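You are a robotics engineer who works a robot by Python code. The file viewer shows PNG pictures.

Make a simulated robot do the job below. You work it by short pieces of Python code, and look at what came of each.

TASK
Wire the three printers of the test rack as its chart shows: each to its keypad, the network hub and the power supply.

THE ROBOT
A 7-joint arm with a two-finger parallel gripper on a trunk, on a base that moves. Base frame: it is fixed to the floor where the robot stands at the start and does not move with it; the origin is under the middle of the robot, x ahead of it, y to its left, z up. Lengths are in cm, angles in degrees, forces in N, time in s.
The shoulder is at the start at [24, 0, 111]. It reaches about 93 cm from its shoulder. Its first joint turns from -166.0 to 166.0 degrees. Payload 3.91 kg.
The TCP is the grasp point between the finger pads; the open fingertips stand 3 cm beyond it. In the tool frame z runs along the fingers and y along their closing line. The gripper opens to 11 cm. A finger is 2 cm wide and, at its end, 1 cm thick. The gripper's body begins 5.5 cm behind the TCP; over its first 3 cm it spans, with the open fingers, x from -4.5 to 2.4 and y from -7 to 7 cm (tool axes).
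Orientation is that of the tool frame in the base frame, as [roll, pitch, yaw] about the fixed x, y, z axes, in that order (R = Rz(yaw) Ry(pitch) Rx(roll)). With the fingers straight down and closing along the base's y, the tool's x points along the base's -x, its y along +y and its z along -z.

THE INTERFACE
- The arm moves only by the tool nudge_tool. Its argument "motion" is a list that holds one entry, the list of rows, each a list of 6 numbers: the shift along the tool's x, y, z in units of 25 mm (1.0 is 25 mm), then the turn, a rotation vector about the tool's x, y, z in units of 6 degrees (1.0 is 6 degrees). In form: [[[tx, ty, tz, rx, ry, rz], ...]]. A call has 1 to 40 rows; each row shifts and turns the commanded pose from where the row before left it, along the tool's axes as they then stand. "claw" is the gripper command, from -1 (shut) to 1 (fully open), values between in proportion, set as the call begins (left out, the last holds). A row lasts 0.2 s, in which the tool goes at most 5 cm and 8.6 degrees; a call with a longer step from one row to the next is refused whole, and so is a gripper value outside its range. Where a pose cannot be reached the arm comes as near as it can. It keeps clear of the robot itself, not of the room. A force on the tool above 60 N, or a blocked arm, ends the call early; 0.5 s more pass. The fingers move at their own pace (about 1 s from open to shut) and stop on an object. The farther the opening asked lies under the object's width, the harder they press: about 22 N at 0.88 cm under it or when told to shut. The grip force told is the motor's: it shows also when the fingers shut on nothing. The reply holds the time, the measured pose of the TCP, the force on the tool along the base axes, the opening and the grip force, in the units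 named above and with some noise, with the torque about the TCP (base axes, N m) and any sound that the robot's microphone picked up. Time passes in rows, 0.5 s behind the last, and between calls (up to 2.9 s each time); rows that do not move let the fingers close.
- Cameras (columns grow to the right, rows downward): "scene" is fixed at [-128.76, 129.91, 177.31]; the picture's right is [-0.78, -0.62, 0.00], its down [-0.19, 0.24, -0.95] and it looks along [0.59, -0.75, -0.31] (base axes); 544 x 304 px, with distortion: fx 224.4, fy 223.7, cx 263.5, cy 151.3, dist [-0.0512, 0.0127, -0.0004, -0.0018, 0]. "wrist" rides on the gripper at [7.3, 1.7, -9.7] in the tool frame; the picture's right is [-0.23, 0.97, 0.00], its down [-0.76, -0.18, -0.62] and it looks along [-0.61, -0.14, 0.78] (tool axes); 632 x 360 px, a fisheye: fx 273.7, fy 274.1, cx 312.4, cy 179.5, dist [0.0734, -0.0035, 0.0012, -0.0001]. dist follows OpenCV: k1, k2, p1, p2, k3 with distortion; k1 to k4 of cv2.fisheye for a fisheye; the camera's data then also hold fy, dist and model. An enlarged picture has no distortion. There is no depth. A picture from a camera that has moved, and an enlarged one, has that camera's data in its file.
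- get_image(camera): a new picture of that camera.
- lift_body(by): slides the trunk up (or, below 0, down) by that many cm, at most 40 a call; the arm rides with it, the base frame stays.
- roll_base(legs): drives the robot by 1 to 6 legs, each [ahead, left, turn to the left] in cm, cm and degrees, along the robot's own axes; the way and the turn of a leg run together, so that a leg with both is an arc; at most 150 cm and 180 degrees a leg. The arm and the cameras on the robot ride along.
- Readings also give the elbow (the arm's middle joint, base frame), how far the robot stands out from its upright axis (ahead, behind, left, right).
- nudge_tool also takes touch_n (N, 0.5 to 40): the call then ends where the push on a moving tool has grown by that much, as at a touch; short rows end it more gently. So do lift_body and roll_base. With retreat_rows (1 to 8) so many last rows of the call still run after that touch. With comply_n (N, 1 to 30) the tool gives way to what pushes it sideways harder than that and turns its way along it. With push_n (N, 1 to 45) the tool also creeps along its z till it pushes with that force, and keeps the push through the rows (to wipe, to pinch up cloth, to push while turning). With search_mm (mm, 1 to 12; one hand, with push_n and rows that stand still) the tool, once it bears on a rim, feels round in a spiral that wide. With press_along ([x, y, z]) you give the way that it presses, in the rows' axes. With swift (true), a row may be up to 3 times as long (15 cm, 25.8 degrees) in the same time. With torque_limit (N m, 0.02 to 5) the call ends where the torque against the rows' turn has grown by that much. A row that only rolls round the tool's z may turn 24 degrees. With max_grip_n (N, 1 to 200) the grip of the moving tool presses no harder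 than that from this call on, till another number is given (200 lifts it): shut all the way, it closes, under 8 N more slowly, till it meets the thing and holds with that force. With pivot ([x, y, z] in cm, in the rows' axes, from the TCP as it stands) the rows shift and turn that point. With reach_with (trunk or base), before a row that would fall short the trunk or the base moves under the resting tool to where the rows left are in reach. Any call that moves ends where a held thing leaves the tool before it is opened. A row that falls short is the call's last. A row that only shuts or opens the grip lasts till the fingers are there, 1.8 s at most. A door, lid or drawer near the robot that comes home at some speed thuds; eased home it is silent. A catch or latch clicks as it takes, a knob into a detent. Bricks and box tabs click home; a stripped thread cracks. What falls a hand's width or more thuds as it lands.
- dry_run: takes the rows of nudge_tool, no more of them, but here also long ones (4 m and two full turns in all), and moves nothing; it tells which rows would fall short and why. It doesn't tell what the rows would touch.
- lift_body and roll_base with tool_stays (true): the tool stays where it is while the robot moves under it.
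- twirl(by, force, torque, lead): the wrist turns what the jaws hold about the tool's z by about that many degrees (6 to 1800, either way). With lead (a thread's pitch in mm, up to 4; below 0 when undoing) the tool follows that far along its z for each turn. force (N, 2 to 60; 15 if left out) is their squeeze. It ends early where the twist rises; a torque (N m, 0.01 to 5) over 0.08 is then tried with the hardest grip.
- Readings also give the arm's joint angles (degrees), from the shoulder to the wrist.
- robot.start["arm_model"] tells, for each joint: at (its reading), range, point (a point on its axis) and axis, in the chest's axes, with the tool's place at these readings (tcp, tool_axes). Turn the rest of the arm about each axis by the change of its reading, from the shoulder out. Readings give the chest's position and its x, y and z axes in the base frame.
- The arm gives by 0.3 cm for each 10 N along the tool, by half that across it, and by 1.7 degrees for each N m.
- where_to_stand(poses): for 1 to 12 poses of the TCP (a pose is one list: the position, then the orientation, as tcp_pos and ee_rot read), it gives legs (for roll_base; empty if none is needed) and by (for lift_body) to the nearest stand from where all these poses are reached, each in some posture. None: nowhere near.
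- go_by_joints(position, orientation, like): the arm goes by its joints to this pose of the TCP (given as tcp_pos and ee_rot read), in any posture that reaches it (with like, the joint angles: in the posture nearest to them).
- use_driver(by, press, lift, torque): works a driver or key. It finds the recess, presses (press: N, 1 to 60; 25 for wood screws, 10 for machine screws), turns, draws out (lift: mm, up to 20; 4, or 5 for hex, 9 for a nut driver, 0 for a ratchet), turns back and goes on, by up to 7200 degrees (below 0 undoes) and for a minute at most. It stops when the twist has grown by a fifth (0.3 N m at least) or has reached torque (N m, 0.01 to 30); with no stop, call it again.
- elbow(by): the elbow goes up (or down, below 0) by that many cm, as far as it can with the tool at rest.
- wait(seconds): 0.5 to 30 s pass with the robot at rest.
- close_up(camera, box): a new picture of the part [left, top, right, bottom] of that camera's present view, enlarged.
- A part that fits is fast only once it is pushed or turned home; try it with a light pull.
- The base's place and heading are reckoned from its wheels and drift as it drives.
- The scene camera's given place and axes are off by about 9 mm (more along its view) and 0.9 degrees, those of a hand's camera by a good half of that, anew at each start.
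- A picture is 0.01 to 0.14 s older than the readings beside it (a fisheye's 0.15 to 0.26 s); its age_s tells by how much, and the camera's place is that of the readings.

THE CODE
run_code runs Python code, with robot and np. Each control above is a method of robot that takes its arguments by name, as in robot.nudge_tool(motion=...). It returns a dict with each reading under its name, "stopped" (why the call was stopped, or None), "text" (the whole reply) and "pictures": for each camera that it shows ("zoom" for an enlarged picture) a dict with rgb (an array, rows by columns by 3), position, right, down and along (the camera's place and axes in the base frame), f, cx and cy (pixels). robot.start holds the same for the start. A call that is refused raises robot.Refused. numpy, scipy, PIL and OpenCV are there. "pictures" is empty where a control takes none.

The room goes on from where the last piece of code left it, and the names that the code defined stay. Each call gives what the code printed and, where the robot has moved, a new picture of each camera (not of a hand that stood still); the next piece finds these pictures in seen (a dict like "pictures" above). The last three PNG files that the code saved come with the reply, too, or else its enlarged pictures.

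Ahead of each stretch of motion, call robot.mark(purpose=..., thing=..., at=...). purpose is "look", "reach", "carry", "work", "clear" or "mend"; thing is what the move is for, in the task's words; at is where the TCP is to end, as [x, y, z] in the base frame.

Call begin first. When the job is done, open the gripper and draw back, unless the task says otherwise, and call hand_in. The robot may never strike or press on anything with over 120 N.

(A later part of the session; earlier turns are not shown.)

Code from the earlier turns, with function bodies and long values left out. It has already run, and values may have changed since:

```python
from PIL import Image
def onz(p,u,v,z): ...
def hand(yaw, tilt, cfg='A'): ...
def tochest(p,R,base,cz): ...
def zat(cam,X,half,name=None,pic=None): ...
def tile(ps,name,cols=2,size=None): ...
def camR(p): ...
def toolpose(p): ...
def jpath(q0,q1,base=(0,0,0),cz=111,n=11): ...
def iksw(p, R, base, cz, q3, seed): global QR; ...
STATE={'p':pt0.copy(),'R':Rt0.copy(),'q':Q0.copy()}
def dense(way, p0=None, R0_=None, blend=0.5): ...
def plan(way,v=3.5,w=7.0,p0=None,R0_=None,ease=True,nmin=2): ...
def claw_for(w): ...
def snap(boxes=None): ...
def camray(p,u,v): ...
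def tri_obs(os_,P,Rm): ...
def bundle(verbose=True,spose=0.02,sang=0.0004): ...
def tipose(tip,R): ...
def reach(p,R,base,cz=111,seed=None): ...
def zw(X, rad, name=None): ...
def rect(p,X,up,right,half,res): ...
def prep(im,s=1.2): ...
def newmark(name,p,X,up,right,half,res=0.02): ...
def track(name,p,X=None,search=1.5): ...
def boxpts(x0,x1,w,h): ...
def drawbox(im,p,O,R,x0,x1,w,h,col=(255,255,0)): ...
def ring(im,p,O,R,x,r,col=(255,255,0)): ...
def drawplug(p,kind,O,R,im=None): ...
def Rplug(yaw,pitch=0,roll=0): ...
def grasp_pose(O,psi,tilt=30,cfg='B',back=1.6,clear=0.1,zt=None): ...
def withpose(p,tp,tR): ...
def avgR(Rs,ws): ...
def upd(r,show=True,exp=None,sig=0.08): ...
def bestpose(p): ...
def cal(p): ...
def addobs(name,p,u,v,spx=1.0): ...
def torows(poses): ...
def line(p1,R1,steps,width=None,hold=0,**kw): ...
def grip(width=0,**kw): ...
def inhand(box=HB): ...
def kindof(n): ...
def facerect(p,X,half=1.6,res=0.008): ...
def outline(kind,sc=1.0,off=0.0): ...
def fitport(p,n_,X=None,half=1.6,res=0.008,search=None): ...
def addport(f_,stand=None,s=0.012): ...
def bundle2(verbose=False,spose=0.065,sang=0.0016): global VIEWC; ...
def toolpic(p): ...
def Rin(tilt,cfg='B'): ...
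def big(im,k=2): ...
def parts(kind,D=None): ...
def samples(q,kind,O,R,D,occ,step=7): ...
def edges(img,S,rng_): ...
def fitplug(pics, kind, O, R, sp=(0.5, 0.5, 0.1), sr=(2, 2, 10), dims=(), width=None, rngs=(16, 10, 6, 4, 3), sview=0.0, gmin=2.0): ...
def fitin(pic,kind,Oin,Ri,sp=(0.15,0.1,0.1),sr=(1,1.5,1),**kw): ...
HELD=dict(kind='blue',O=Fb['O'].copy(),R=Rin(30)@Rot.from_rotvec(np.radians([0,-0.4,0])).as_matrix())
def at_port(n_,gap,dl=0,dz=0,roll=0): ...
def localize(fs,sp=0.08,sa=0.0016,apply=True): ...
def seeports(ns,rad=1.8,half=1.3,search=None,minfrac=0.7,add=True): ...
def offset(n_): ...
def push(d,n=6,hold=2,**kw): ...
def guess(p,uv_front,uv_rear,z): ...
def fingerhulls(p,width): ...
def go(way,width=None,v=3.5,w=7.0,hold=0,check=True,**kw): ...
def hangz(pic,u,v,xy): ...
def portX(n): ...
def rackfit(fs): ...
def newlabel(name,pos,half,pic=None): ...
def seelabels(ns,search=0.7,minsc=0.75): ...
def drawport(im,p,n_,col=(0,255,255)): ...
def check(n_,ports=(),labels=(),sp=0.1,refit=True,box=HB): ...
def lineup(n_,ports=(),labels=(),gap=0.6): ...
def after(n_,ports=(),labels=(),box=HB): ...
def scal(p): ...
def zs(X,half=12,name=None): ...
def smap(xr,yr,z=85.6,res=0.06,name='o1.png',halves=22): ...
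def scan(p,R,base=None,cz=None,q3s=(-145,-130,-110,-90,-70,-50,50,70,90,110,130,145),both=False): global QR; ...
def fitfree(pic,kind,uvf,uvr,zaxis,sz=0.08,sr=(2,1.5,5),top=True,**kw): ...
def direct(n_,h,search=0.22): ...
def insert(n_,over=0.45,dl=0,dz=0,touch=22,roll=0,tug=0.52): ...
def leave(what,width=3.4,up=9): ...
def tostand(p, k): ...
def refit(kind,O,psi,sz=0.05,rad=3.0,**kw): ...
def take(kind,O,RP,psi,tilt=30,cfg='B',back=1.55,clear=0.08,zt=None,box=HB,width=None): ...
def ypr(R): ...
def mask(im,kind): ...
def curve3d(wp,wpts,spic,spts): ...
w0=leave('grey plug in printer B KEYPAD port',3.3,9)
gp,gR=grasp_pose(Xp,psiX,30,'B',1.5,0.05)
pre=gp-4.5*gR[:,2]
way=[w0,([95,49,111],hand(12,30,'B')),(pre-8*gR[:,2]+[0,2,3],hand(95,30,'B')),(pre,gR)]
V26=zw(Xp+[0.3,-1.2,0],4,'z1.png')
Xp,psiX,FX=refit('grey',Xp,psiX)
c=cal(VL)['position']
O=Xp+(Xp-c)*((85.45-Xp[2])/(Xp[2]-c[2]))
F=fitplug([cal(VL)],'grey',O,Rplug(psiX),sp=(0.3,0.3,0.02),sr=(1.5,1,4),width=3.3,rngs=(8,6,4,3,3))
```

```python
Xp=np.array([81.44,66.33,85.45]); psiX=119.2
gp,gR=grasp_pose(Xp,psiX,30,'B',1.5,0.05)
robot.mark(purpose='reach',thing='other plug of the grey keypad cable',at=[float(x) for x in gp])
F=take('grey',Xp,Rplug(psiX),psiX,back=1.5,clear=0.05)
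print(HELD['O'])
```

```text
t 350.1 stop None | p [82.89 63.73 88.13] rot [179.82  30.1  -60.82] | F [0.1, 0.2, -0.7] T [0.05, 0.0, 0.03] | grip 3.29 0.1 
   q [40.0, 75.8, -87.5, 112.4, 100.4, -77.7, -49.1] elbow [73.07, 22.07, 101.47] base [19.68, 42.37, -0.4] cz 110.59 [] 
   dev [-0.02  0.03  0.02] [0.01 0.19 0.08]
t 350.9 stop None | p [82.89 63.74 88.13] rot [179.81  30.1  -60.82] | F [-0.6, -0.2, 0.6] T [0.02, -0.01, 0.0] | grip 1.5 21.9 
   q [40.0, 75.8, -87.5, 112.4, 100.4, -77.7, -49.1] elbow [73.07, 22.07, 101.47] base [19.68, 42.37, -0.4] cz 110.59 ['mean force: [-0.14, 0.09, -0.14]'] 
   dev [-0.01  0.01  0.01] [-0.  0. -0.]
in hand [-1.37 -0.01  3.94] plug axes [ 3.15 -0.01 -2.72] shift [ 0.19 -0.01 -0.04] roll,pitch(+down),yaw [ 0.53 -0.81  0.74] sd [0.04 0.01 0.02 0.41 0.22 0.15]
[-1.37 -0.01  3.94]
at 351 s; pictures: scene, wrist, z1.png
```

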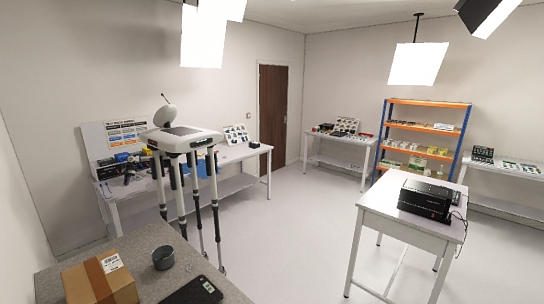

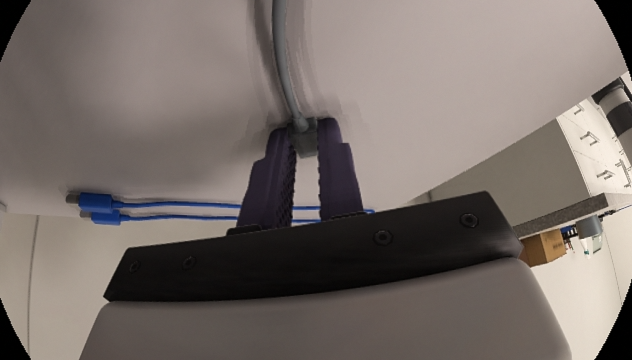

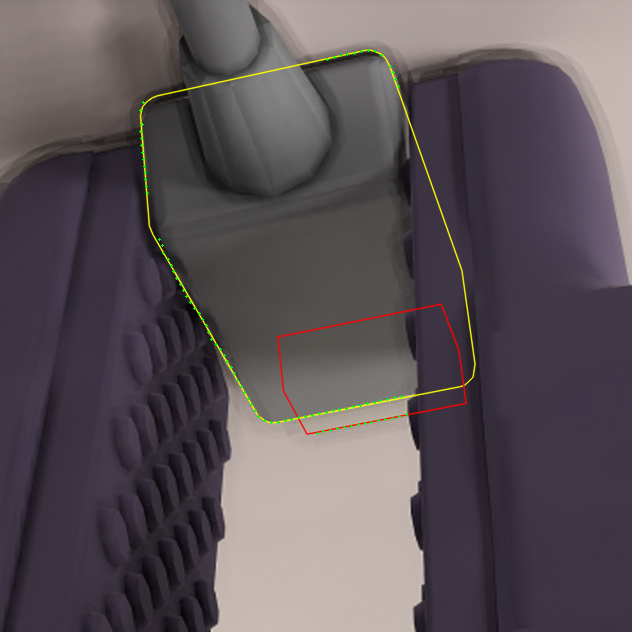

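```python
p1,R1=at_port('KB',4.5,0,1.5); print(p1)
robot.mark(purpose='carry',thing='grey keypad cable plug to KEYPAD B',at=[float(x) for x in at_port('KB',0.6)[0]])
way=[(STATE['p']+[1,-1.5,13],hand(112,30,'B')),([90,53,115],hand(60,30,'B')),(p1+[-2.5,3,6],hand(3,30,'B')),(p1,R1)]
r=go(way,v=3.5,w=7.5,hold=2)
h=inhand(); F=fitin(h,'grey',HELD['O'],HELD['R'],sp=(0.15,0.08,0.1),sr=(1,2,1)); Image.fromarray(F['vis'][0]).save('z1.png')
HELD['O']=(F['O']+HELD['O']*0.3)/1.3
good,vis=seeports(['N3','N2','KB']); fs,v2=seelabels(['tBn','tB24','tBk','tKB'])
localize(good+fs,sp=0.12)
zs(np.array([95,48,93.]),20,'z2.png')
```

```text
[ 98.37  38.58 104.48]
t 356.0 stop None | p [ 98.37  38.53 104.61] rot [-179.73   30.24  175.51] | F [0.7, 0.4, -0.7] T [-0.01, 0.0, -0.02] | grip 1.5 21.8 
   q [61.6, 103.8, -81.2, 113.3, 80.2, -76.6, 59.9] elbow [63.64, 12.86, 119.99] base [19.68, 42.37, -0.4] cz 110.77 ['mean force: [0.25, 0.05, -0.12]'] 
   dev [ 0.01 -0.07  0.17] [-0.25 -0.22 -0.03]
in hand [-1.37 -0.01  3.95] plug axes [ 3.16 -0.01 -2.73] shift [ 0.   -0.   -0.01] roll,pitch(+down),yaw [-0.3  -1.26  0.7 ] sd [0.04 0.01 0.02 0.37 0.24 0.12]
  N3 [0.09 0.01] scale 0.978 frac 1.00
  N2 [0.1  0.01] scale 0.979 frac 1.00
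  KB [0.07 0.02] scale 1.006 frac 0.35
   tBn [0.05 0.04] score 1.00
   tB24 [0.04 0.05] score 0.88
   tBk [0.07 0.05] score 0.99
   tKB [0.09 0.02] score 0.89
localize: dp [-0.06  0.07  0.02] dr [-0.02  0.02 -0.02] res [0.2 0.4 0.3 0.1 0.7 1.3]
at 356 s; pictures: scene, wrist, z1.png, z2.png
```

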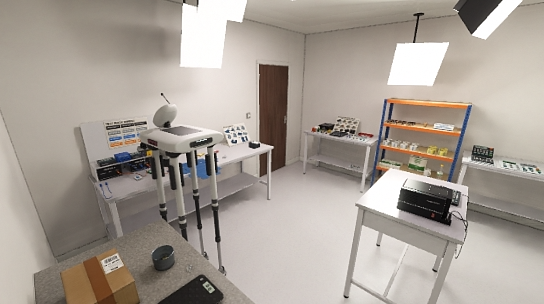

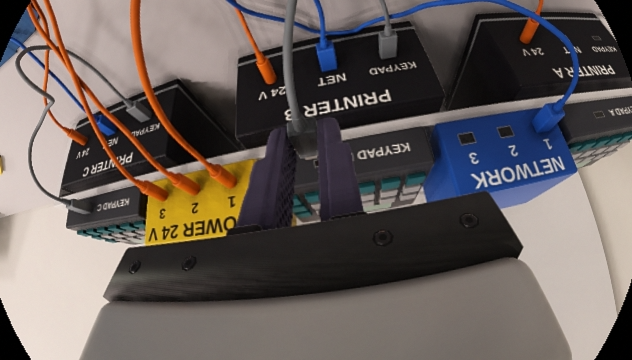

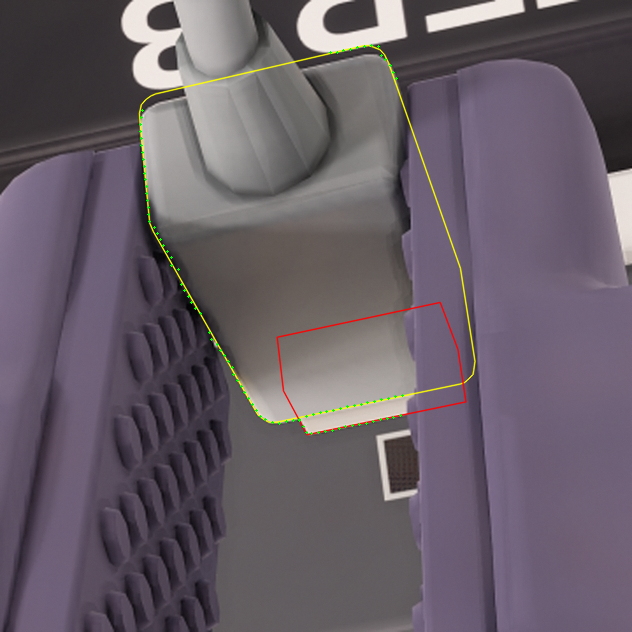

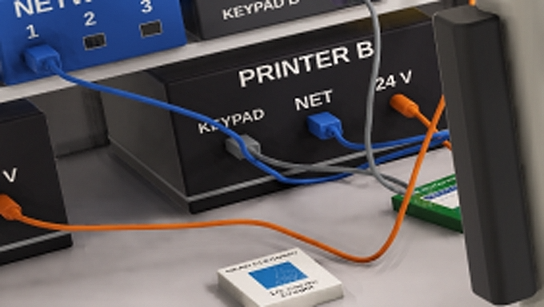

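```python
HELD['O']=np.array([-1.35,0.0,3.88])
p1,R1=at_port('KB',0.6); pa,_=at_port('KB',2.0,0,0.2)
r=go([(pa,R1),(p1,R1)],v=2.0,hold=2)
check('KB',['N3','N2'],['tKB','tBk']); d_=direct('KB',HELD['last'])
```

```text
t 357.7 stop None | p [102.27  38.29 102.96] rot [179.88  29.86 175.39] | F [-0.6, 0.0, -0.5] T [0.0, 0.02, -0.03] | grip 1.5 21.9 
   q [57.4, 102.5, -84.2, 105.7, 79.1, -74.7, 56.4] elbow [65.85, 14.35, 118.68] base [19.68, 42.37, -0.4] cz 110.45 ['mean force: [0.16, -0.14, -0.22]'] 
   dev [-0.04  0.04  0.03] [0.11 0.14 0.04]
  N3 [0.05 0.02] scale 0.984 frac 1.00
  N2 [0.06 0.01] scale 0.980 frac 1.00
   tKB [0.06 0.01] score 0.91
   tBk [0.04 0.03] score 1.00
localize: dp [-0.01  0.05  0.  ] dr [-0.04  0.01 -0.01] res [0.2 0.3 1.  0.8]
in hand [-1.35 -0.    3.91] plug axes [ 3.13 -0.   -2.71] shift [ 0.02 -0.   -0.02] roll,pitch(+down),yaw [ 0.25 -0.06  0.82] sd [0.04 0.01 0.02 0.36 0.21 0.12]
nose - port (in,left,up) [-0.64  0.08 -0.01] angles [0.06 0.1  0.03]
direct: port is left -0.025 up 0.005 of the model; points 28, seen 1.00
at 358 s; pictures: scene, wrist, z1.png
```

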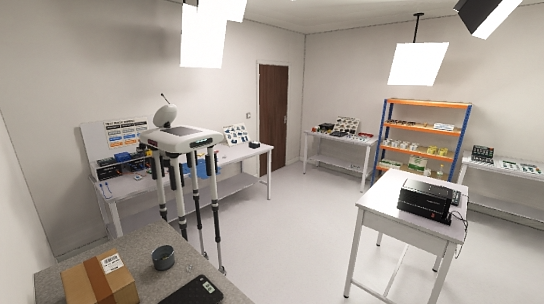

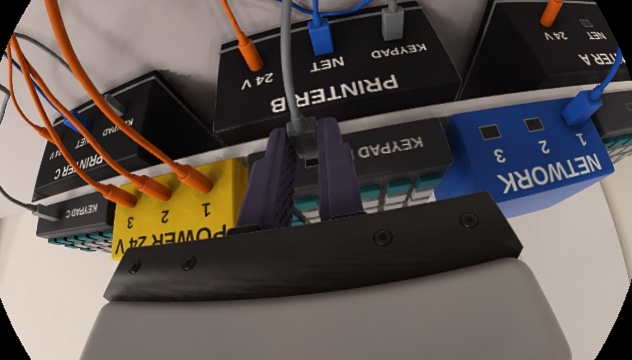

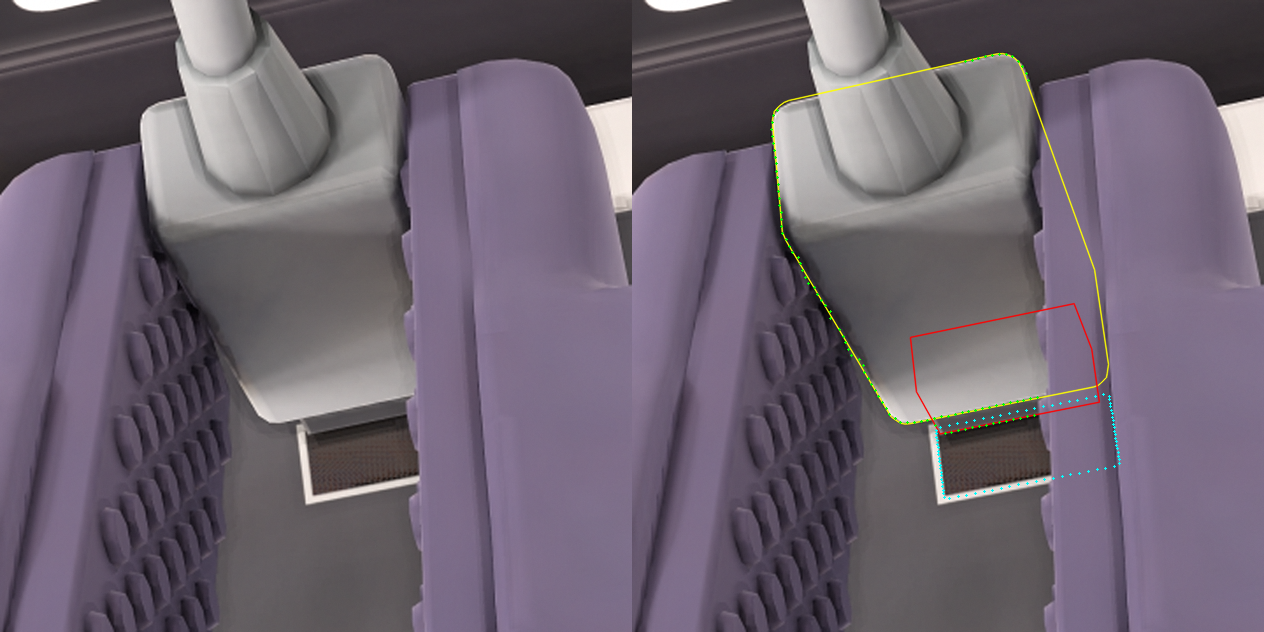

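```python
r=insert('KB',dl=d_[0],dz=d_[1],over=0.47,tug=0.5); after('KB',['N3','N2'],['tKB'])
```

```text
nose - port (in,left,up) [-0.64  0.08 -0.01] angles [0.06 0.1  0.03]
t 360.9 stop None | p [103.96  37.96 102.98] rot [179.88  29.47 175.36] | F [-10.8, 1.3, -0.8] T [0.04, 0.28, -0.04] | grip 1.5 21.8 
   q [55.4, 101.9, -85.1, 101.6, 79.2, -74.2, 54.2] elbow [66.77, 14.69, 118.61] base [19.68, 42.37, -0.4] cz 110.81 ['mean force: [-10.68, 1.45, -0.76]', 'heard: snap'] 
   dev None None
nose - port (in,left,up) [ 1.06 -0.15 -0.01] angles [0.1  0.47 0.02]
t 361.8 stop None | p [103.93  38.   102.89] rot [179.88  29.96 175.28] | F [-0.9, 0.7, -2.8] T [0.05, 0.07, -0.01] | grip 1.5 21.6 
   q [55.7, 101.9, -85.0, 102.2, 78.7, -74.0, 54.7] elbow [66.62, 14.84, 118.55] base [19.69, 42.37, -0.4] cz 110.65 ['mean force: [-0.93, 0.47, -2.28]'] 
   dev None None
  N3 [ 0.07 -0.05] scale 0.984 frac 1.00
  N2 [ 0.07 -0.06] scale 0.978 frac 1.00
   tKB [ 0.09 -0.05] score 0.96
localize: dp [0.04 0.09 0.03] dr [ 0.02 -0.    0.01] res [0.4 0.2 0.2]
in hand [-1.29  0.01  3.84] plug axes [ 3.04  0.01 -2.68] shift [-0.09  0.01  0.03] roll,pitch(+down),yaw [-0.    1.11  0.44] sd [0.04 0.01 0.02 0.4  0.3  0.14]
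body front - port [ 0.   -0.02 -0.01]
at 362 s; pictures: scene, wrist, z1.png
```

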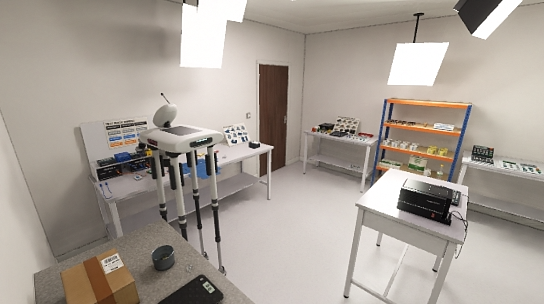

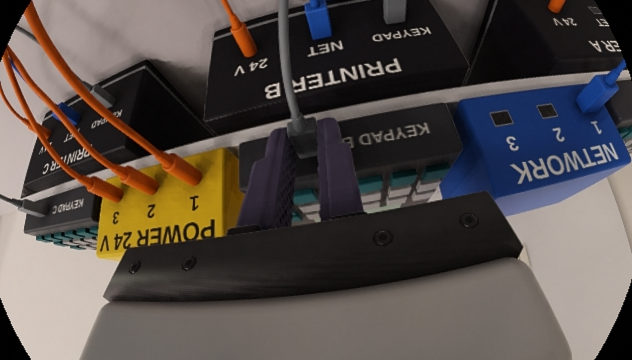

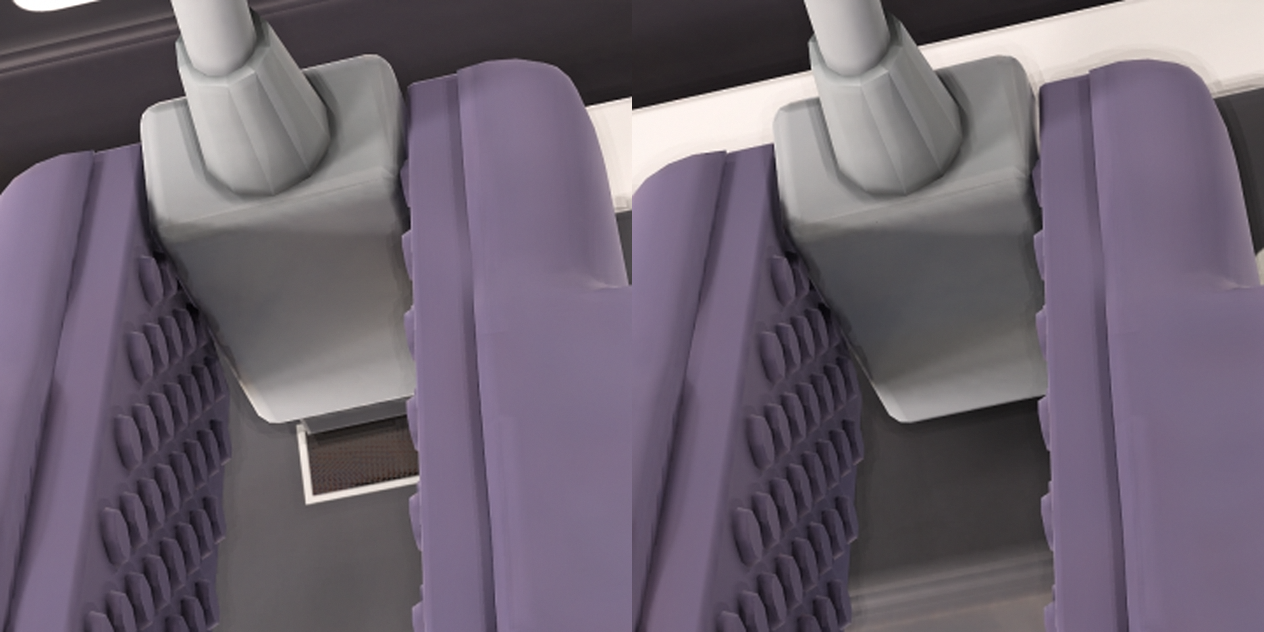

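```python
w0=leave('grey plug in KEYPAD B',3.3,8)
Xp=np.array([98.9,75.8,85.6]); psiX=-9
gp,gR=grasp_pose(Xp,psiX,30,'B',1.5,0.05); pre=gp-4.5*gR[:,2]
robot.mark(purpose='reach',thing='blue network cable plug for printer A',at=[float(x) for x in gp])
way=[w0,([95,58,113],hand(-6,30,'B')),(pre-7*gR[:,2]+[1,-1,3],gR),(pre,gR)]
r=go(way,v=3.8,w=7.5,hold=2)
V27=zw(Xp+[-1.5,2.0,0],5.5,'z2.png')
```

```text
t 362.8 stop None | p [103.94  38.04 102.96] rot [179.95  30.03 175.35] | F [0.1, 0.4, 0.8] T [0.0, 0.0, 0.0] | grip 3.28 0.1 
   q [55.8, 101.9, -84.9, 102.3, 78.7, -74.1, 54.7] elbow [66.62, 14.84, 118.55] base [19.68, 42.37, -0.4] cz 110.66 ['mean force: [-0.51, 0.01, -1.4]'] 
   dev [-0.07 -0.16  0.12] [-0.08 -0.06  0.03]
t 366.9 stop None | p [93.68 76.6  92.02] rot [179.7   29.93 170.85] | F [0.0, 0.3, -0.3] T [0.01, 0.0, 0.01] | grip 3.28 0.0 
   q [4.6, 97.8, -97.9, 95.9, 67.4, -86.8, 102.2] elbow [80.18, 42.14, 114.75] base [19.68, 42.37, -0.4] cz 110.37 ['mean force: [0.27, 0.29, -0.62]'] 
   dev [-0.05 -0.03  0.01] [ 0.26  0.03 -0.  ]
at 367 s; pictures: scene, wrist, z2.png
```

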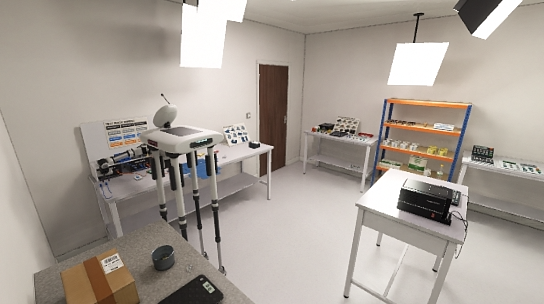

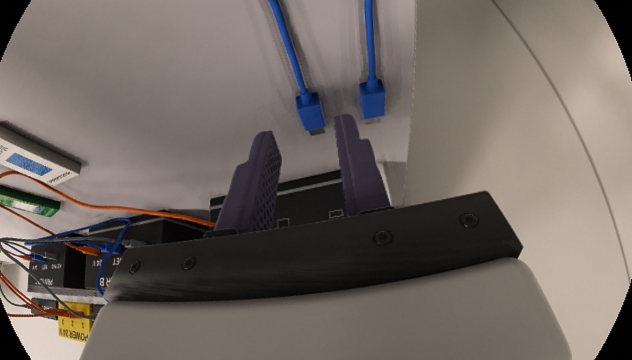

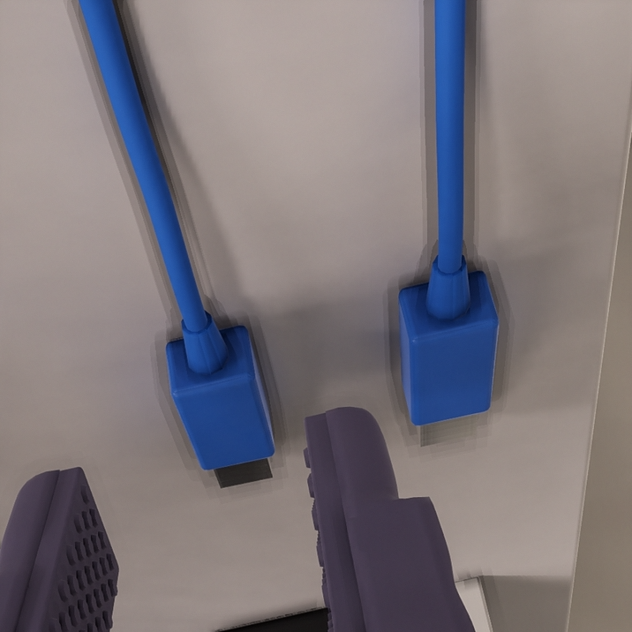

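```python
Yp,psiY,FY=fitfree(V27,'blue',(452,418),(453,331),85.6)
Xp,psiX,FX=fitfree(V27,'blue',(238,464),(213,385),85.6)
Xp,psiX,FX=refit('blue',Xp,psiX)
print(onz(cal(V27),590,450,84.97),onz(cal(V27),625,180,84.97))
```

```text
len 2.74 O [100.17  80.18  85.56] psi -9.4 roll,pitch(+down) [ 0.22 -0.06] sd [0.08 0.01 0.05 0.75 0.65 0.34]
len 2.75 O [99.41 75.81 85.59] psi -9.7 roll,pitch(+down) [0.04 0.07] sd [0.08 0.01 0.05 0.72 0.57 0.28]
[99.39 75.83 85.61] -9.558548674549993 [-0.03  0.01  0.03  0.12  0.16  0.1 ]
[105.25  83.16  84.97] [96.61 83.85 84.97]
at 367 s; pictures: z1.png
```

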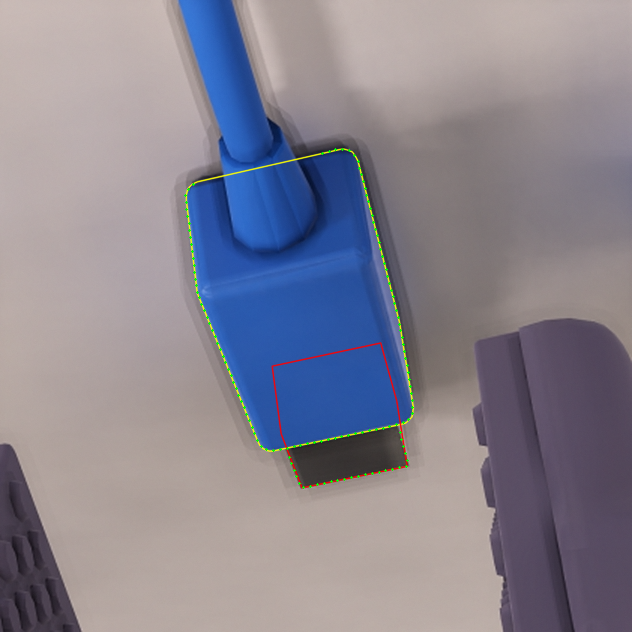

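```python
gp,gR=grasp_pose(Xp,psiX,30,'B',1.5,0.08)
robot.mark(purpose='reach',thing='blue network cable plug for printer A',at=[float(x) for x in gp])
F=take('blue',Xp,Rplug(psiX),psiX,back=1.5,clear=0.08)
print(HELD['O'])
```

```text
t 369.8 stop None | p [96.49 76.28 88.17] rot [-179.94   30.37  170.5 ] | F [0.1, -0.7, 0.8] T [0.01, -0.03, -0.01] | grip 3.28 0.1 
   q [3.6, 94.1, -101.2, 90.5, 63.7, -83.1, 100.3] elbow [80.26, 43.11, 112.57] base [19.68, 42.37, -0.4] cz 110.65 [] 
   dev [ 0.1  -0.08  0.03] [-0.11 -0.36  0.03]
t 370.6 stop None | p [96.5  76.25 88.17] rot [-179.71   30.15  170.53] | F [0.8, -0.4, 0.0] T [0.07, 0.02, 0.02] | grip 1.5 22.2 
   q [3.5, 94.1, -101.2, 90.3, 64.0, -83.2, 100.0] elbow [80.09, 42.86, 112.39] base [19.68, 42.37, -0.4] cz 110.65 ['mean force: [0.25, -0.09, 0.05]'] 
   dev [ 0.03 -0.05  0.  ] [-0.16  0.25 -0.08]
in hand [-1.26 -0.    3.66] plug axes [ 2.92 -0.   -2.54] shift [ 0.01 -0.    0.02] roll,pitch(+down),yaw [0.51 0.09 0.39] sd [0.03 0.01 0.01 0.26 0.16 0.12]
[-1.26 -0.    3.66]
at 371 s; pictures: scene, wrist, z1.png
```

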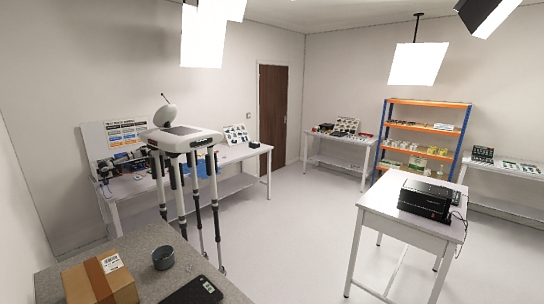

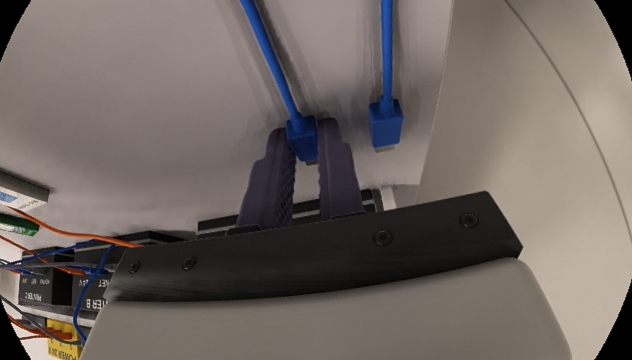

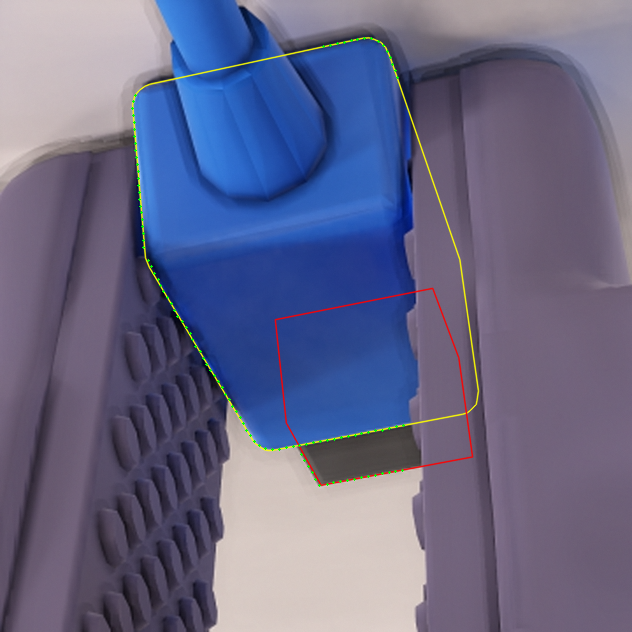

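```python
p1,R1=at_port('An',3.0,0,0.8); print(p1)
robot.mark(purpose='carry',thing='blue network cable plug to printer A NET port',at=[float(x) for x in at_port('An',0.6)[0]])
way=[(STATE['p']+[1,-0.7,5],STATE['R']),(p1+[-2,1.2,0.7],R1),(p1,R1)]
r=go(way,v=2.5,w=7.5,hold=2)
h=inhand(); F=fitin(h,'blue',HELD['O'],HELD['R'],sp=(0.15,0.08,0.1),sr=(1,2,1)); Image.fromarray(F['vis'][0]).save('z1.png')
HELD['O']=(F['O']+HELD['O']*0.5)/1.5
good,vis=seeports(['Ak']); fs,v2=seelabels(['tAk','tA24','tBk'])
localize(good+fs,sp=0.15)
smap((60,112),(50,90),z=85.6,res=0.07,name='o1.png')
```

```text
[102.21  68.38  93.3 ]
t 372.8 stop None | p [102.17  68.47  93.22] rot [179.91  29.97 175.32] | F [-0.5, -1.2, -0.6] T [-0.02, -0.03, 0.0] | grip 1.5 21.9 
   q [15.5, 98.3, -97.5, 92.1, 68.0, -78.2, 85.1] elbow [79.3, 35.74, 115.46] base [19.68, 42.37, -0.4] cz 110.39 ['mean force: [0.03, 0.1, -0.1]'] 
   dev [-0.05  0.12 -0.1 ] [ 0.08  0.02 -0.04]
in hand [-1.27 -0.01  3.67] plug axes [ 2.94 -0.01 -2.55] shift [ 0.02 -0.01 -0.01] roll,pitch(+down),yaw [ 0.52 -0.13  0.27] sd [0.03 0.01 0.01 0.26 0.17 0.11]
  Ak [0.1  0.05] scale 0.982 frac 1.00
   tAk [0.07 0.02] score 0.99
   tA24 [-0.04  0.02] score 0.56
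   tBk [-0.23  0.04] score 0.98
localize: dp [-0.2   0.06  0.05] dr [ 0.03  0.   -0.02] res [0.9 0.8 0.1]
at 373 s; pictures: scene, wrist, z1.png, o1.png
```

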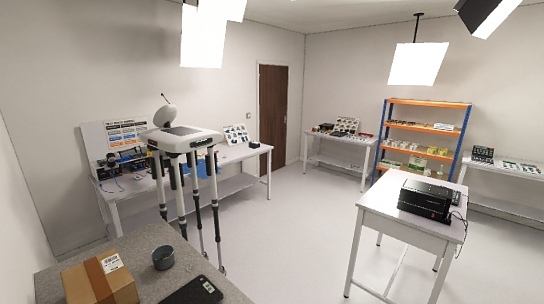

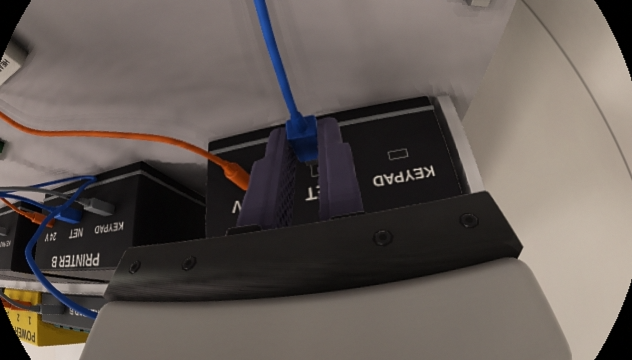

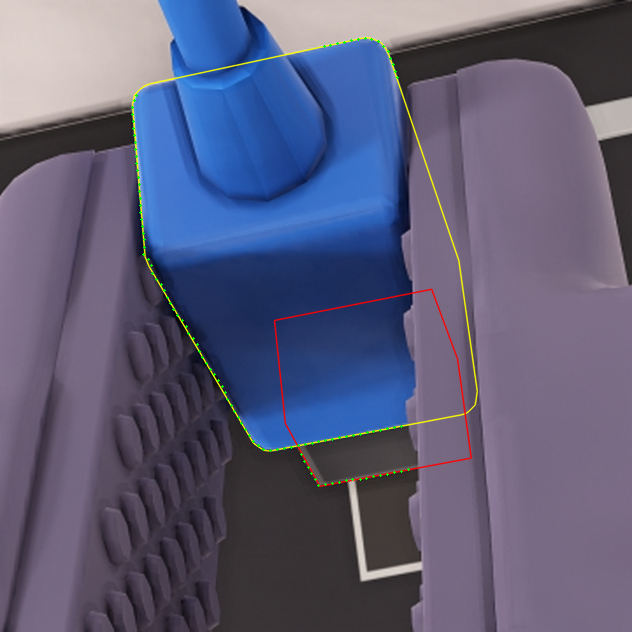

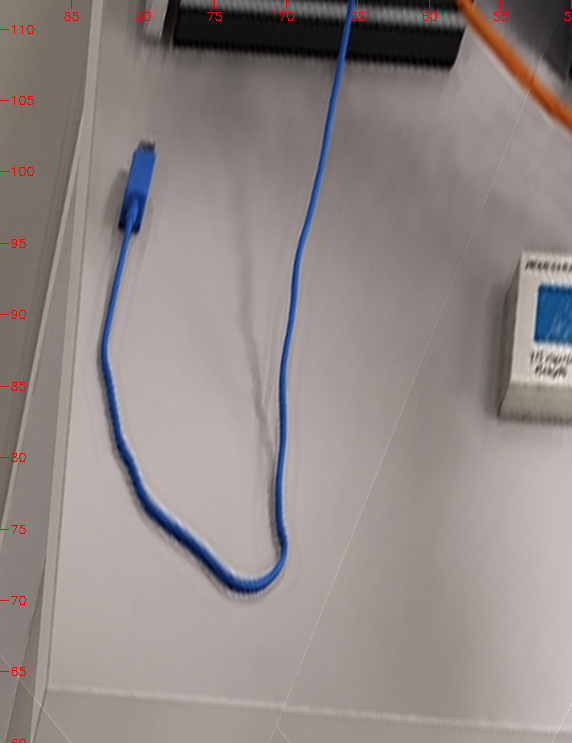

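```python
p1,R1=at_port('An',0.6)
r=line(p1,R1,[3,5,4,2,1],hold=2)
check('An',['Ak'],['tAk','tBk']); d_=direct('An',HELD['last'])
```

```text
t 374.3 stop None | p [104.68  68.09  92.5 ] rot [179.95  29.99 175.32] | F [0.1, -0.6, -0.4] T [-0.01, -0.02, 0.01] | grip 1.5 22.1 
   q [14.6, 96.8, -97.6, 86.6, 67.5, -76.6, 81.0] elbow [79.54, 36.25, 114.23] base [19.68, 42.37, -0.4] cz 110.4 ['mean force: [-0.3, -0.17, -0.27]'] 
   dev [ 0.16 -0.19 -0.  ] [ 0.05  0.01 -0.06]
  Ak [-0.01 -0.05] scale 0.994 frac 1.00
   tAk [-0.04 -0.05] score 0.99
   tBk [-0.02 -0.04] score 0.99
localize: dp [ 0.   -0.02  0.04] dr [ 0.02 -0.   -0.01] res [0.9 0.9 0. ]
in hand [-1.27 -0.01  3.67] plug axes [ 2.93 -0.01 -2.55] shift [-0. -0. -0.] roll,pitch(+down),yaw [ 0.41 -0.1   0.28] sd [0.02 0.01 0.01 0.25 0.16 0.1 ]
nose - port (in,left,up) [-0.51 -0.12  0.04] angles [ 0.06 -0.09 -0.07]
direct: port is left -0.035 up -0.005 of the model; points 14, seen 1.00
at 374 s; pictures: scene, wrist, z1.png
```

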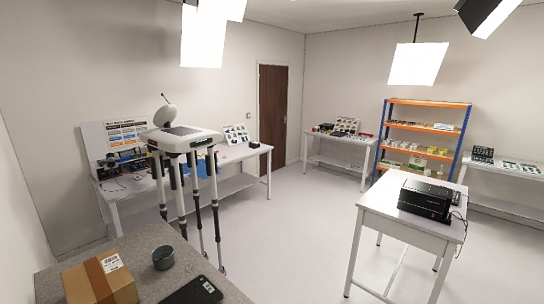

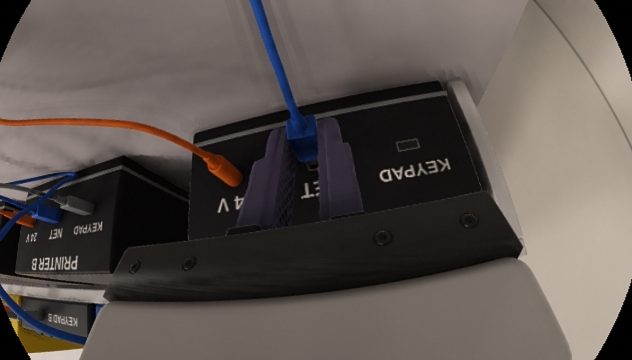

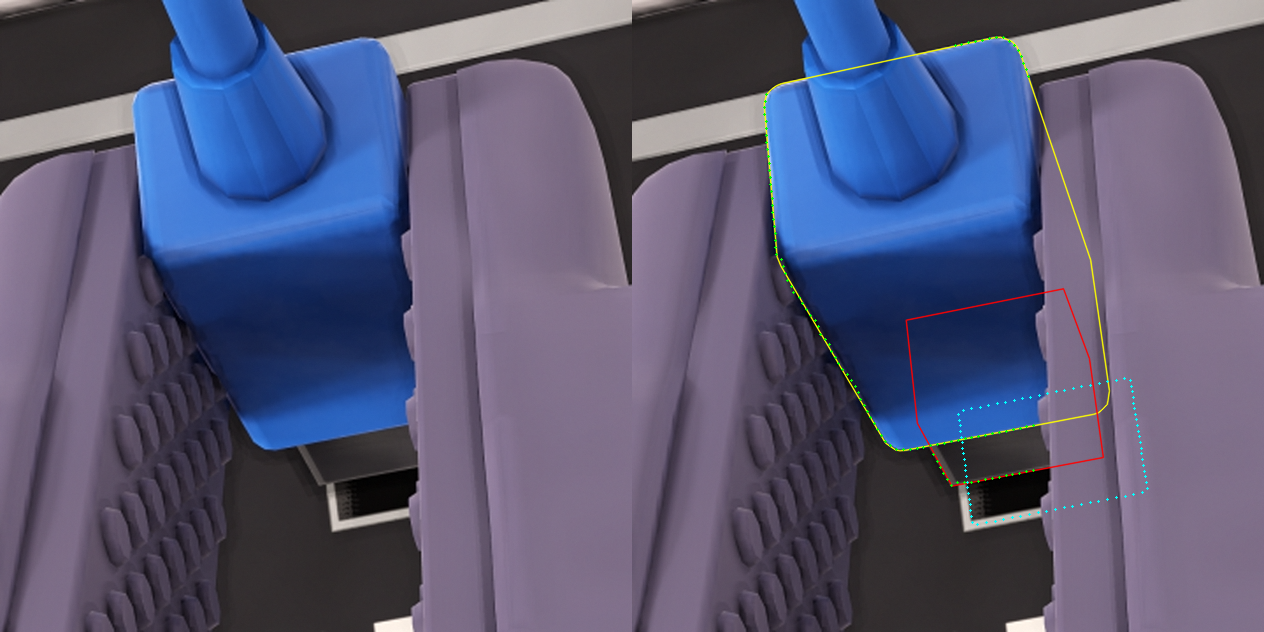

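```python
r=insert('An',dl=d_[0],dz=d_[1],over=0.52,touch=24,tug=0.58); after('An',['Ak'],['tAk','tBk'])
smap((60,112),(50,90),z=85.6,res=0.07,name='o1.png')
```

```text
nose - port (in,left,up) [-0.51 -0.12  0.04] angles [ 0.06 -0.09 -0.07]
t 377.7 stop None | p [106.72  67.95  92.53] rot [-179.51   29.36  175.77] | F [-12.2, -1.8, -0.2] T [-0.06, 0.25, -0.17] | grip 1.5 22.3 
   q [12.9, 97.3, -98.4, 81.6, 69.7, -75.3, 77.3] elbow [79.66, 37.2, 114.52] base [19.67, 42.37, -0.4] cz 110.11 ['mean force: [-10.98, -2.35, -0.47]', 'heard: snap'] 
   dev None None
nose - port (in,left,up) [ 1.5  -0.09 -0.01] angles [-0.43  0.54  0.12]
t 378.6 stop None | p [106.64  68.    92.45] rot [-179.67   30.09  175.73] | F [1.3, -1.9, 0.0] T [-0.01, -0.03, -0.05] | grip 1.5 22.5 
   q [13.2, 97.3, -98.4, 82.4, 68.8, -75.2, 78.1] elbow [79.94, 37.05, 114.08] base [19.69, 42.37, -0.4] cz 110.17 ['mean force: [0.7, -0.94, -0.88]'] 
   dev None None
  Ak [0.06 0.04] scale 0.985 frac 1.00
   tAk [0.03 0.02] score 0.99
   tBk [-0.21  0.04] score 0.99
localize: dp [-0.12  0.02  0.03] dr [ 0.03  0.01 -0.02] res [0.8 0.8 0. ]
in hand [-1.24 -0.    3.64] plug axes [ 2.9  -0.   -2.54] shift [-0.03  0.01  0.01] roll,pitch(+down),yaw [0.33 0.25 0.4 ] sd [0.03 0.01 0.01 0.28 0.29 0.14]
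body front - port [ 0.02 -0.01 -0.  ]
at 379 s; pictures: scene, wrist, z1.png, o1.png
```

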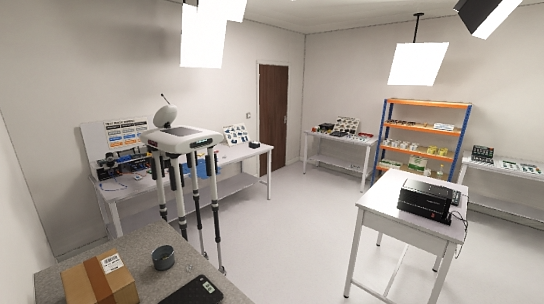

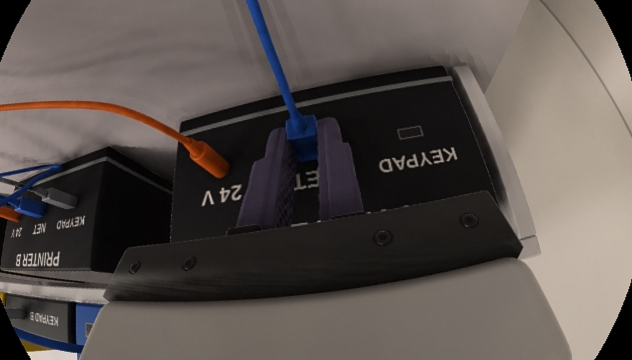

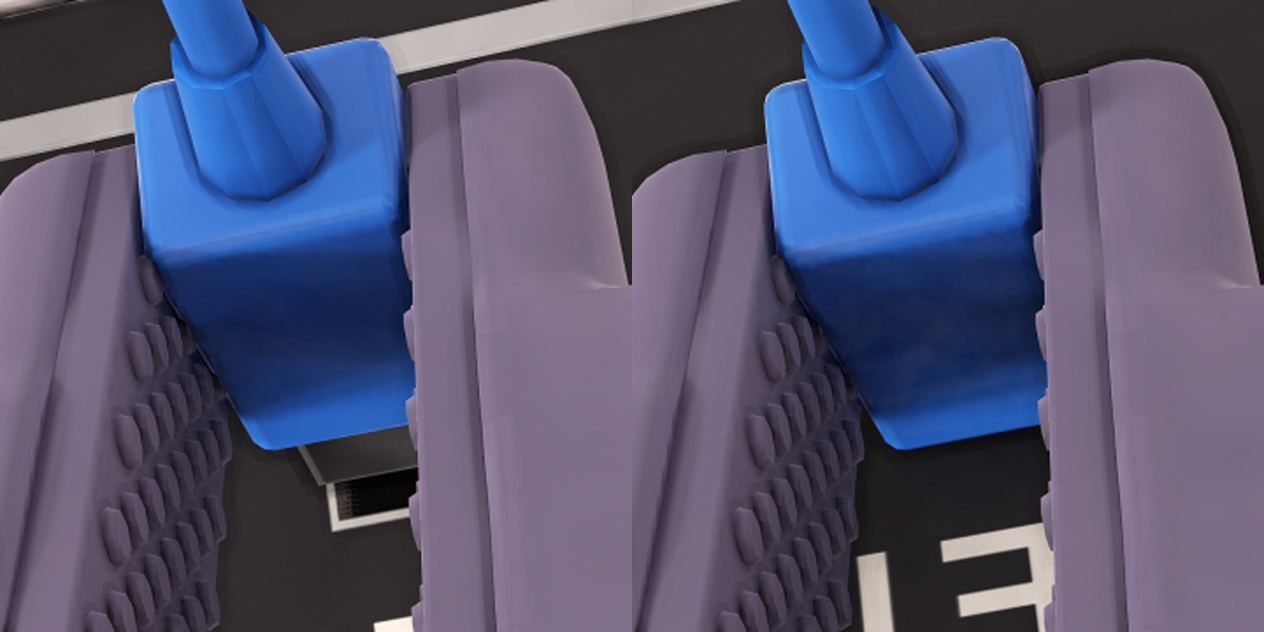

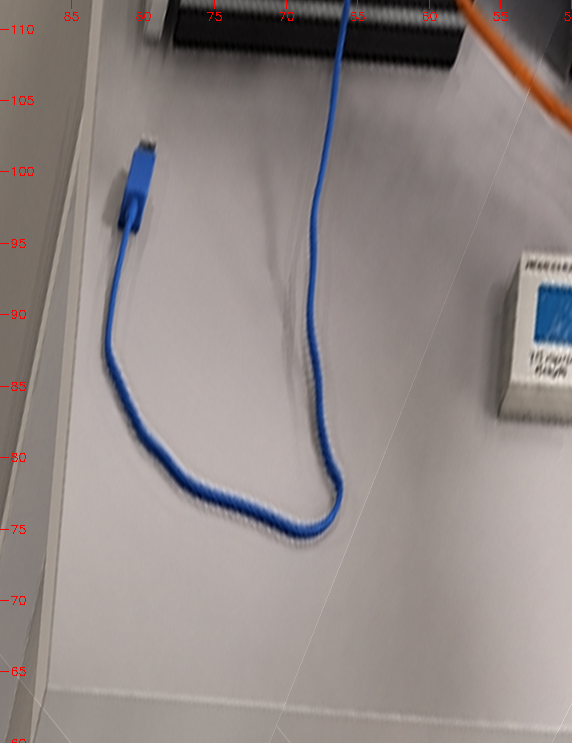

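```python
w0=leave('blue plug in printer A NET port',3.3,7)
Xp=np.array([100.17,80.2,85.6]); psiX=-9.4
gp,gR=grasp_pose(Xp,psiX,30,'B',1.5,0.08); pre=gp-4.5*gR[:,2]
robot.mark(purpose='reach',thing='other plug of the blue network cable of printer A',at=[float(x) for x in gp])
way=[w0,(pre-5*gR[:,2]+[2,-1.5,1.5],gR),(pre,gR)]
r=go(way,v=3.0,w=7.5,hold=2)
V28=zw(Xp+[-1.2,0,0],3.5,'z2.png')
Xp,psiX,FX=refit('blue',Xp,psiX)
```

```text
t 379.4 stop None | p [106.5   68.03  92.49] rot [-179.69   30.1   175.79] | F [-1.0, -0.6, 0.5] T [0.01, -0.01, 0.03] | grip 3.3 0.1 
   q [13.3, 97.3, -98.4, 82.8, 68.7, -75.3, 78.3] elbow [79.83, 37.16, 114.19] base [19.67, 42.37, -0.4] cz 110.17 ['mean force: [1.39, -0.62, -0.28]'] 
   dev [-0.04  0.03  0.01] [-0.01 -0.02  0.09]
t 382.3 stop None | p [95.1  81.02 92.16] rot [-179.92   29.96  170.6 ] | F [0.4, -0.1, -0.1] T [0.02, -0.02, -0.02] | grip 3.3 0.0 
   q [-3.2, 97.7, -99.5, 85.4, 68.8, -85.6, 99.9] elbow [79.46, 47.54, 115.13] base [19.68, 42.37, -0.4] cz 110.66 ['mean force: [-0.2, 0.08, -0.41]'] 
   dev [ 0.14 -0.05  0.15] [-0.06  0.05 -0.04]
[100.31  80.04  85.6 ] -13.415010219566657 [ 0.17 -0.13 -0.    0.15  0.14 -4.02]
at 382 s; pictures: scene, wrist, z2.png, z1.png
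```

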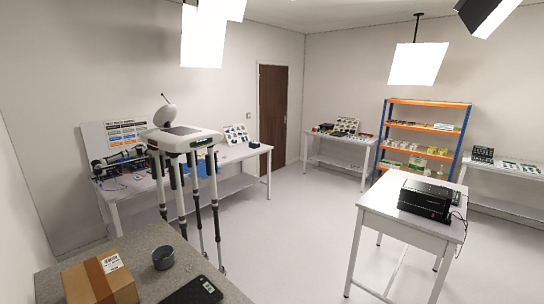

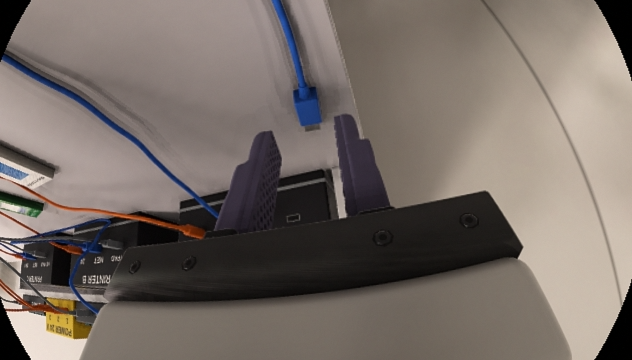

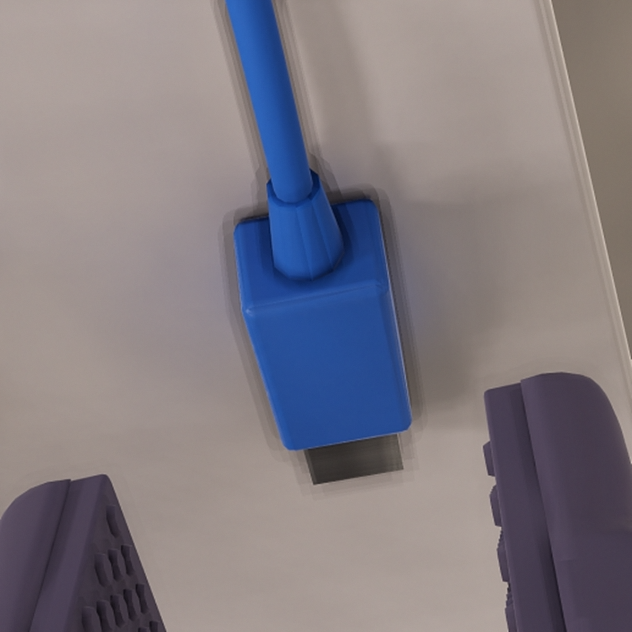

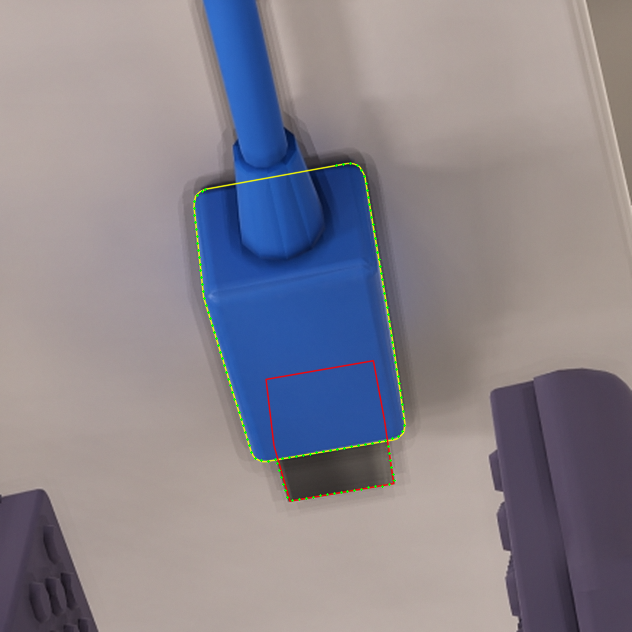

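```python
gp,gR=grasp_pose(Xp,psiX,30,'B',1.5,0.08)
robot.mark(purpose='reach',thing='other plug of the blue network cable of printer A',at=[float(x) for x in gp])
F=take('blue',Xp,Rplug(psiX),psiX,back=1.5,clear=0.08)
print(HELD['O'])
if F is not None and abs(STATE['r']['grip_width']-1.51)<0.08 and abs(F['x'][4])<2.5:
    p1,R1=at_port('N2',3.5,0,1.8); print(p1)
    robot.mark(purpose='carry',thing='blue network cable plug of printer A to NETWORK 2',at=[float(x) for x in at_port('N2',0.6)[0]])
    way=[(STATE['p']+[-1.5,-1,15],STATE['R']),([95.5,66,111],R1),(p1+[-2,1,4],R1),(p1,R1)]
    r=go(way,v=3.5,w=7.5,hold=2)
    h=inhand(); F=fitin(h,'blue',HELD['O'],HELD['R'],sp=(0.15,0.08,0.1),sr=(1,2,1)); Image.fromarray(F['vis'][0]).save('z1.png')
    HELD['O']=(F['O']+HELD['O']*0.5)/1.5
    good,vis=seeports(['Ak','KA','N3']); fs,v2=seelabels(['tAk','tA24','tBk','tKB','tBn'])
    localize(good+fs,sp=0.15)
    smap((60,112),(35,90),z=85.6,res=0.07,name='o1.png')
```

```text
t 385.1 stop None | p [97.34 80.81 88.13] rot [179.77  30.06 166.6 ] | F [0.6, 0.1, 0.3] T [-0.01, -0.02, 0.02] | grip 3.3 0.0 
   q [-4.9, 93.3, -102.0, 79.5, 65.4, -83.5, 101.4] elbow [79.91, 48.55, 112.3] base [19.68, 42.37, -0.4] cz 111.21 [] 
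   dev [-0.09  0.13 -0.02] [ 0.18 -0.11  0.13]
t 386.1 stop None | p [97.32 80.83 88.13] rot [179.77  30.07 166.6 ] | F [-1.4, 0.3, -1.0] T [-0.01, -0.02, 0.01] | grip 1.5 22.2 
   q [-4.9, 93.3, -102.0, 79.5, 65.4, -83.5, 101.4] elbow [79.91, 48.55, 112.3] base [19.68, 42.37, -0.4] cz 111.21 ['mean force: [0.19, 0.24, -0.23]'] 
   dev [-0.03  0.04 -0.01] [ 0. -0.  0.]
in hand [-1.27 -0.02  3.7 ] plug axes [ 2.95 -0.02 -2.56] shift [-0.14 -0.02 -0.03] roll,pitch(+down),yaw [ 0.02 -0.01 -0.07] sd [0.03 0.01 0.01 0.26 0.16 0.12]
[-1.27 -0.02  3.7 ]
[100.54  54.45 104.82]
t 389.8 stop None | p [100.52  54.34 104.84] rot [179.92  29.73 175.21] | F [0.7, 0.1, -0.8] T [-0.01, -0.07, -0.01] | grip 1.5 21.8 
   q [37.9, 103.9, -83.4, 104.7, 76.8, -83.8, 73.4] elbow [73.83, 23.42, 120.01] base [19.68, 42.37, -0.4] cz 110.9 ['mean force: [0.68, 0.31, -0.15]'] 
   dev [-0.03 -0.14  0.02] [ 0.09  0.27 -0.16]
in hand [-1.29 -0.03  3.73] plug axes [ 2.99 -0.03 -2.59] shift [ 0.04 -0.01 -0.02] roll,pitch(+down),yaw [-0.11 -0.34 -0.13] sd [0.03 0.01 0.01 0.27 0.18 0.1 ]
  Ak [0.05 0.04] scale 0.993 frac 1.00
  KA [0.04 0.06] scale 0.993 frac 1.00
  N3 [-0.25 -0.14] scale 1.027 frac 0.11
   tAk [0.05 0.05] score 1.00
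   tA24 [0.05 0.06] score 1.00
   tBk [-0.01  0.07] score 1.00
   tKB [0.02 0.06] score 0.99
   tBn [-0.03  0.08] score 1.00
localize: dp [-0.03  0.03 -0.03] dr [ 0.01  0.01 -0.04] res [0.6 1.  0.2 0.7 1.2 1.2 0.8]
at 390 s; pictures: scene, wrist, z1.png, o1.png
```

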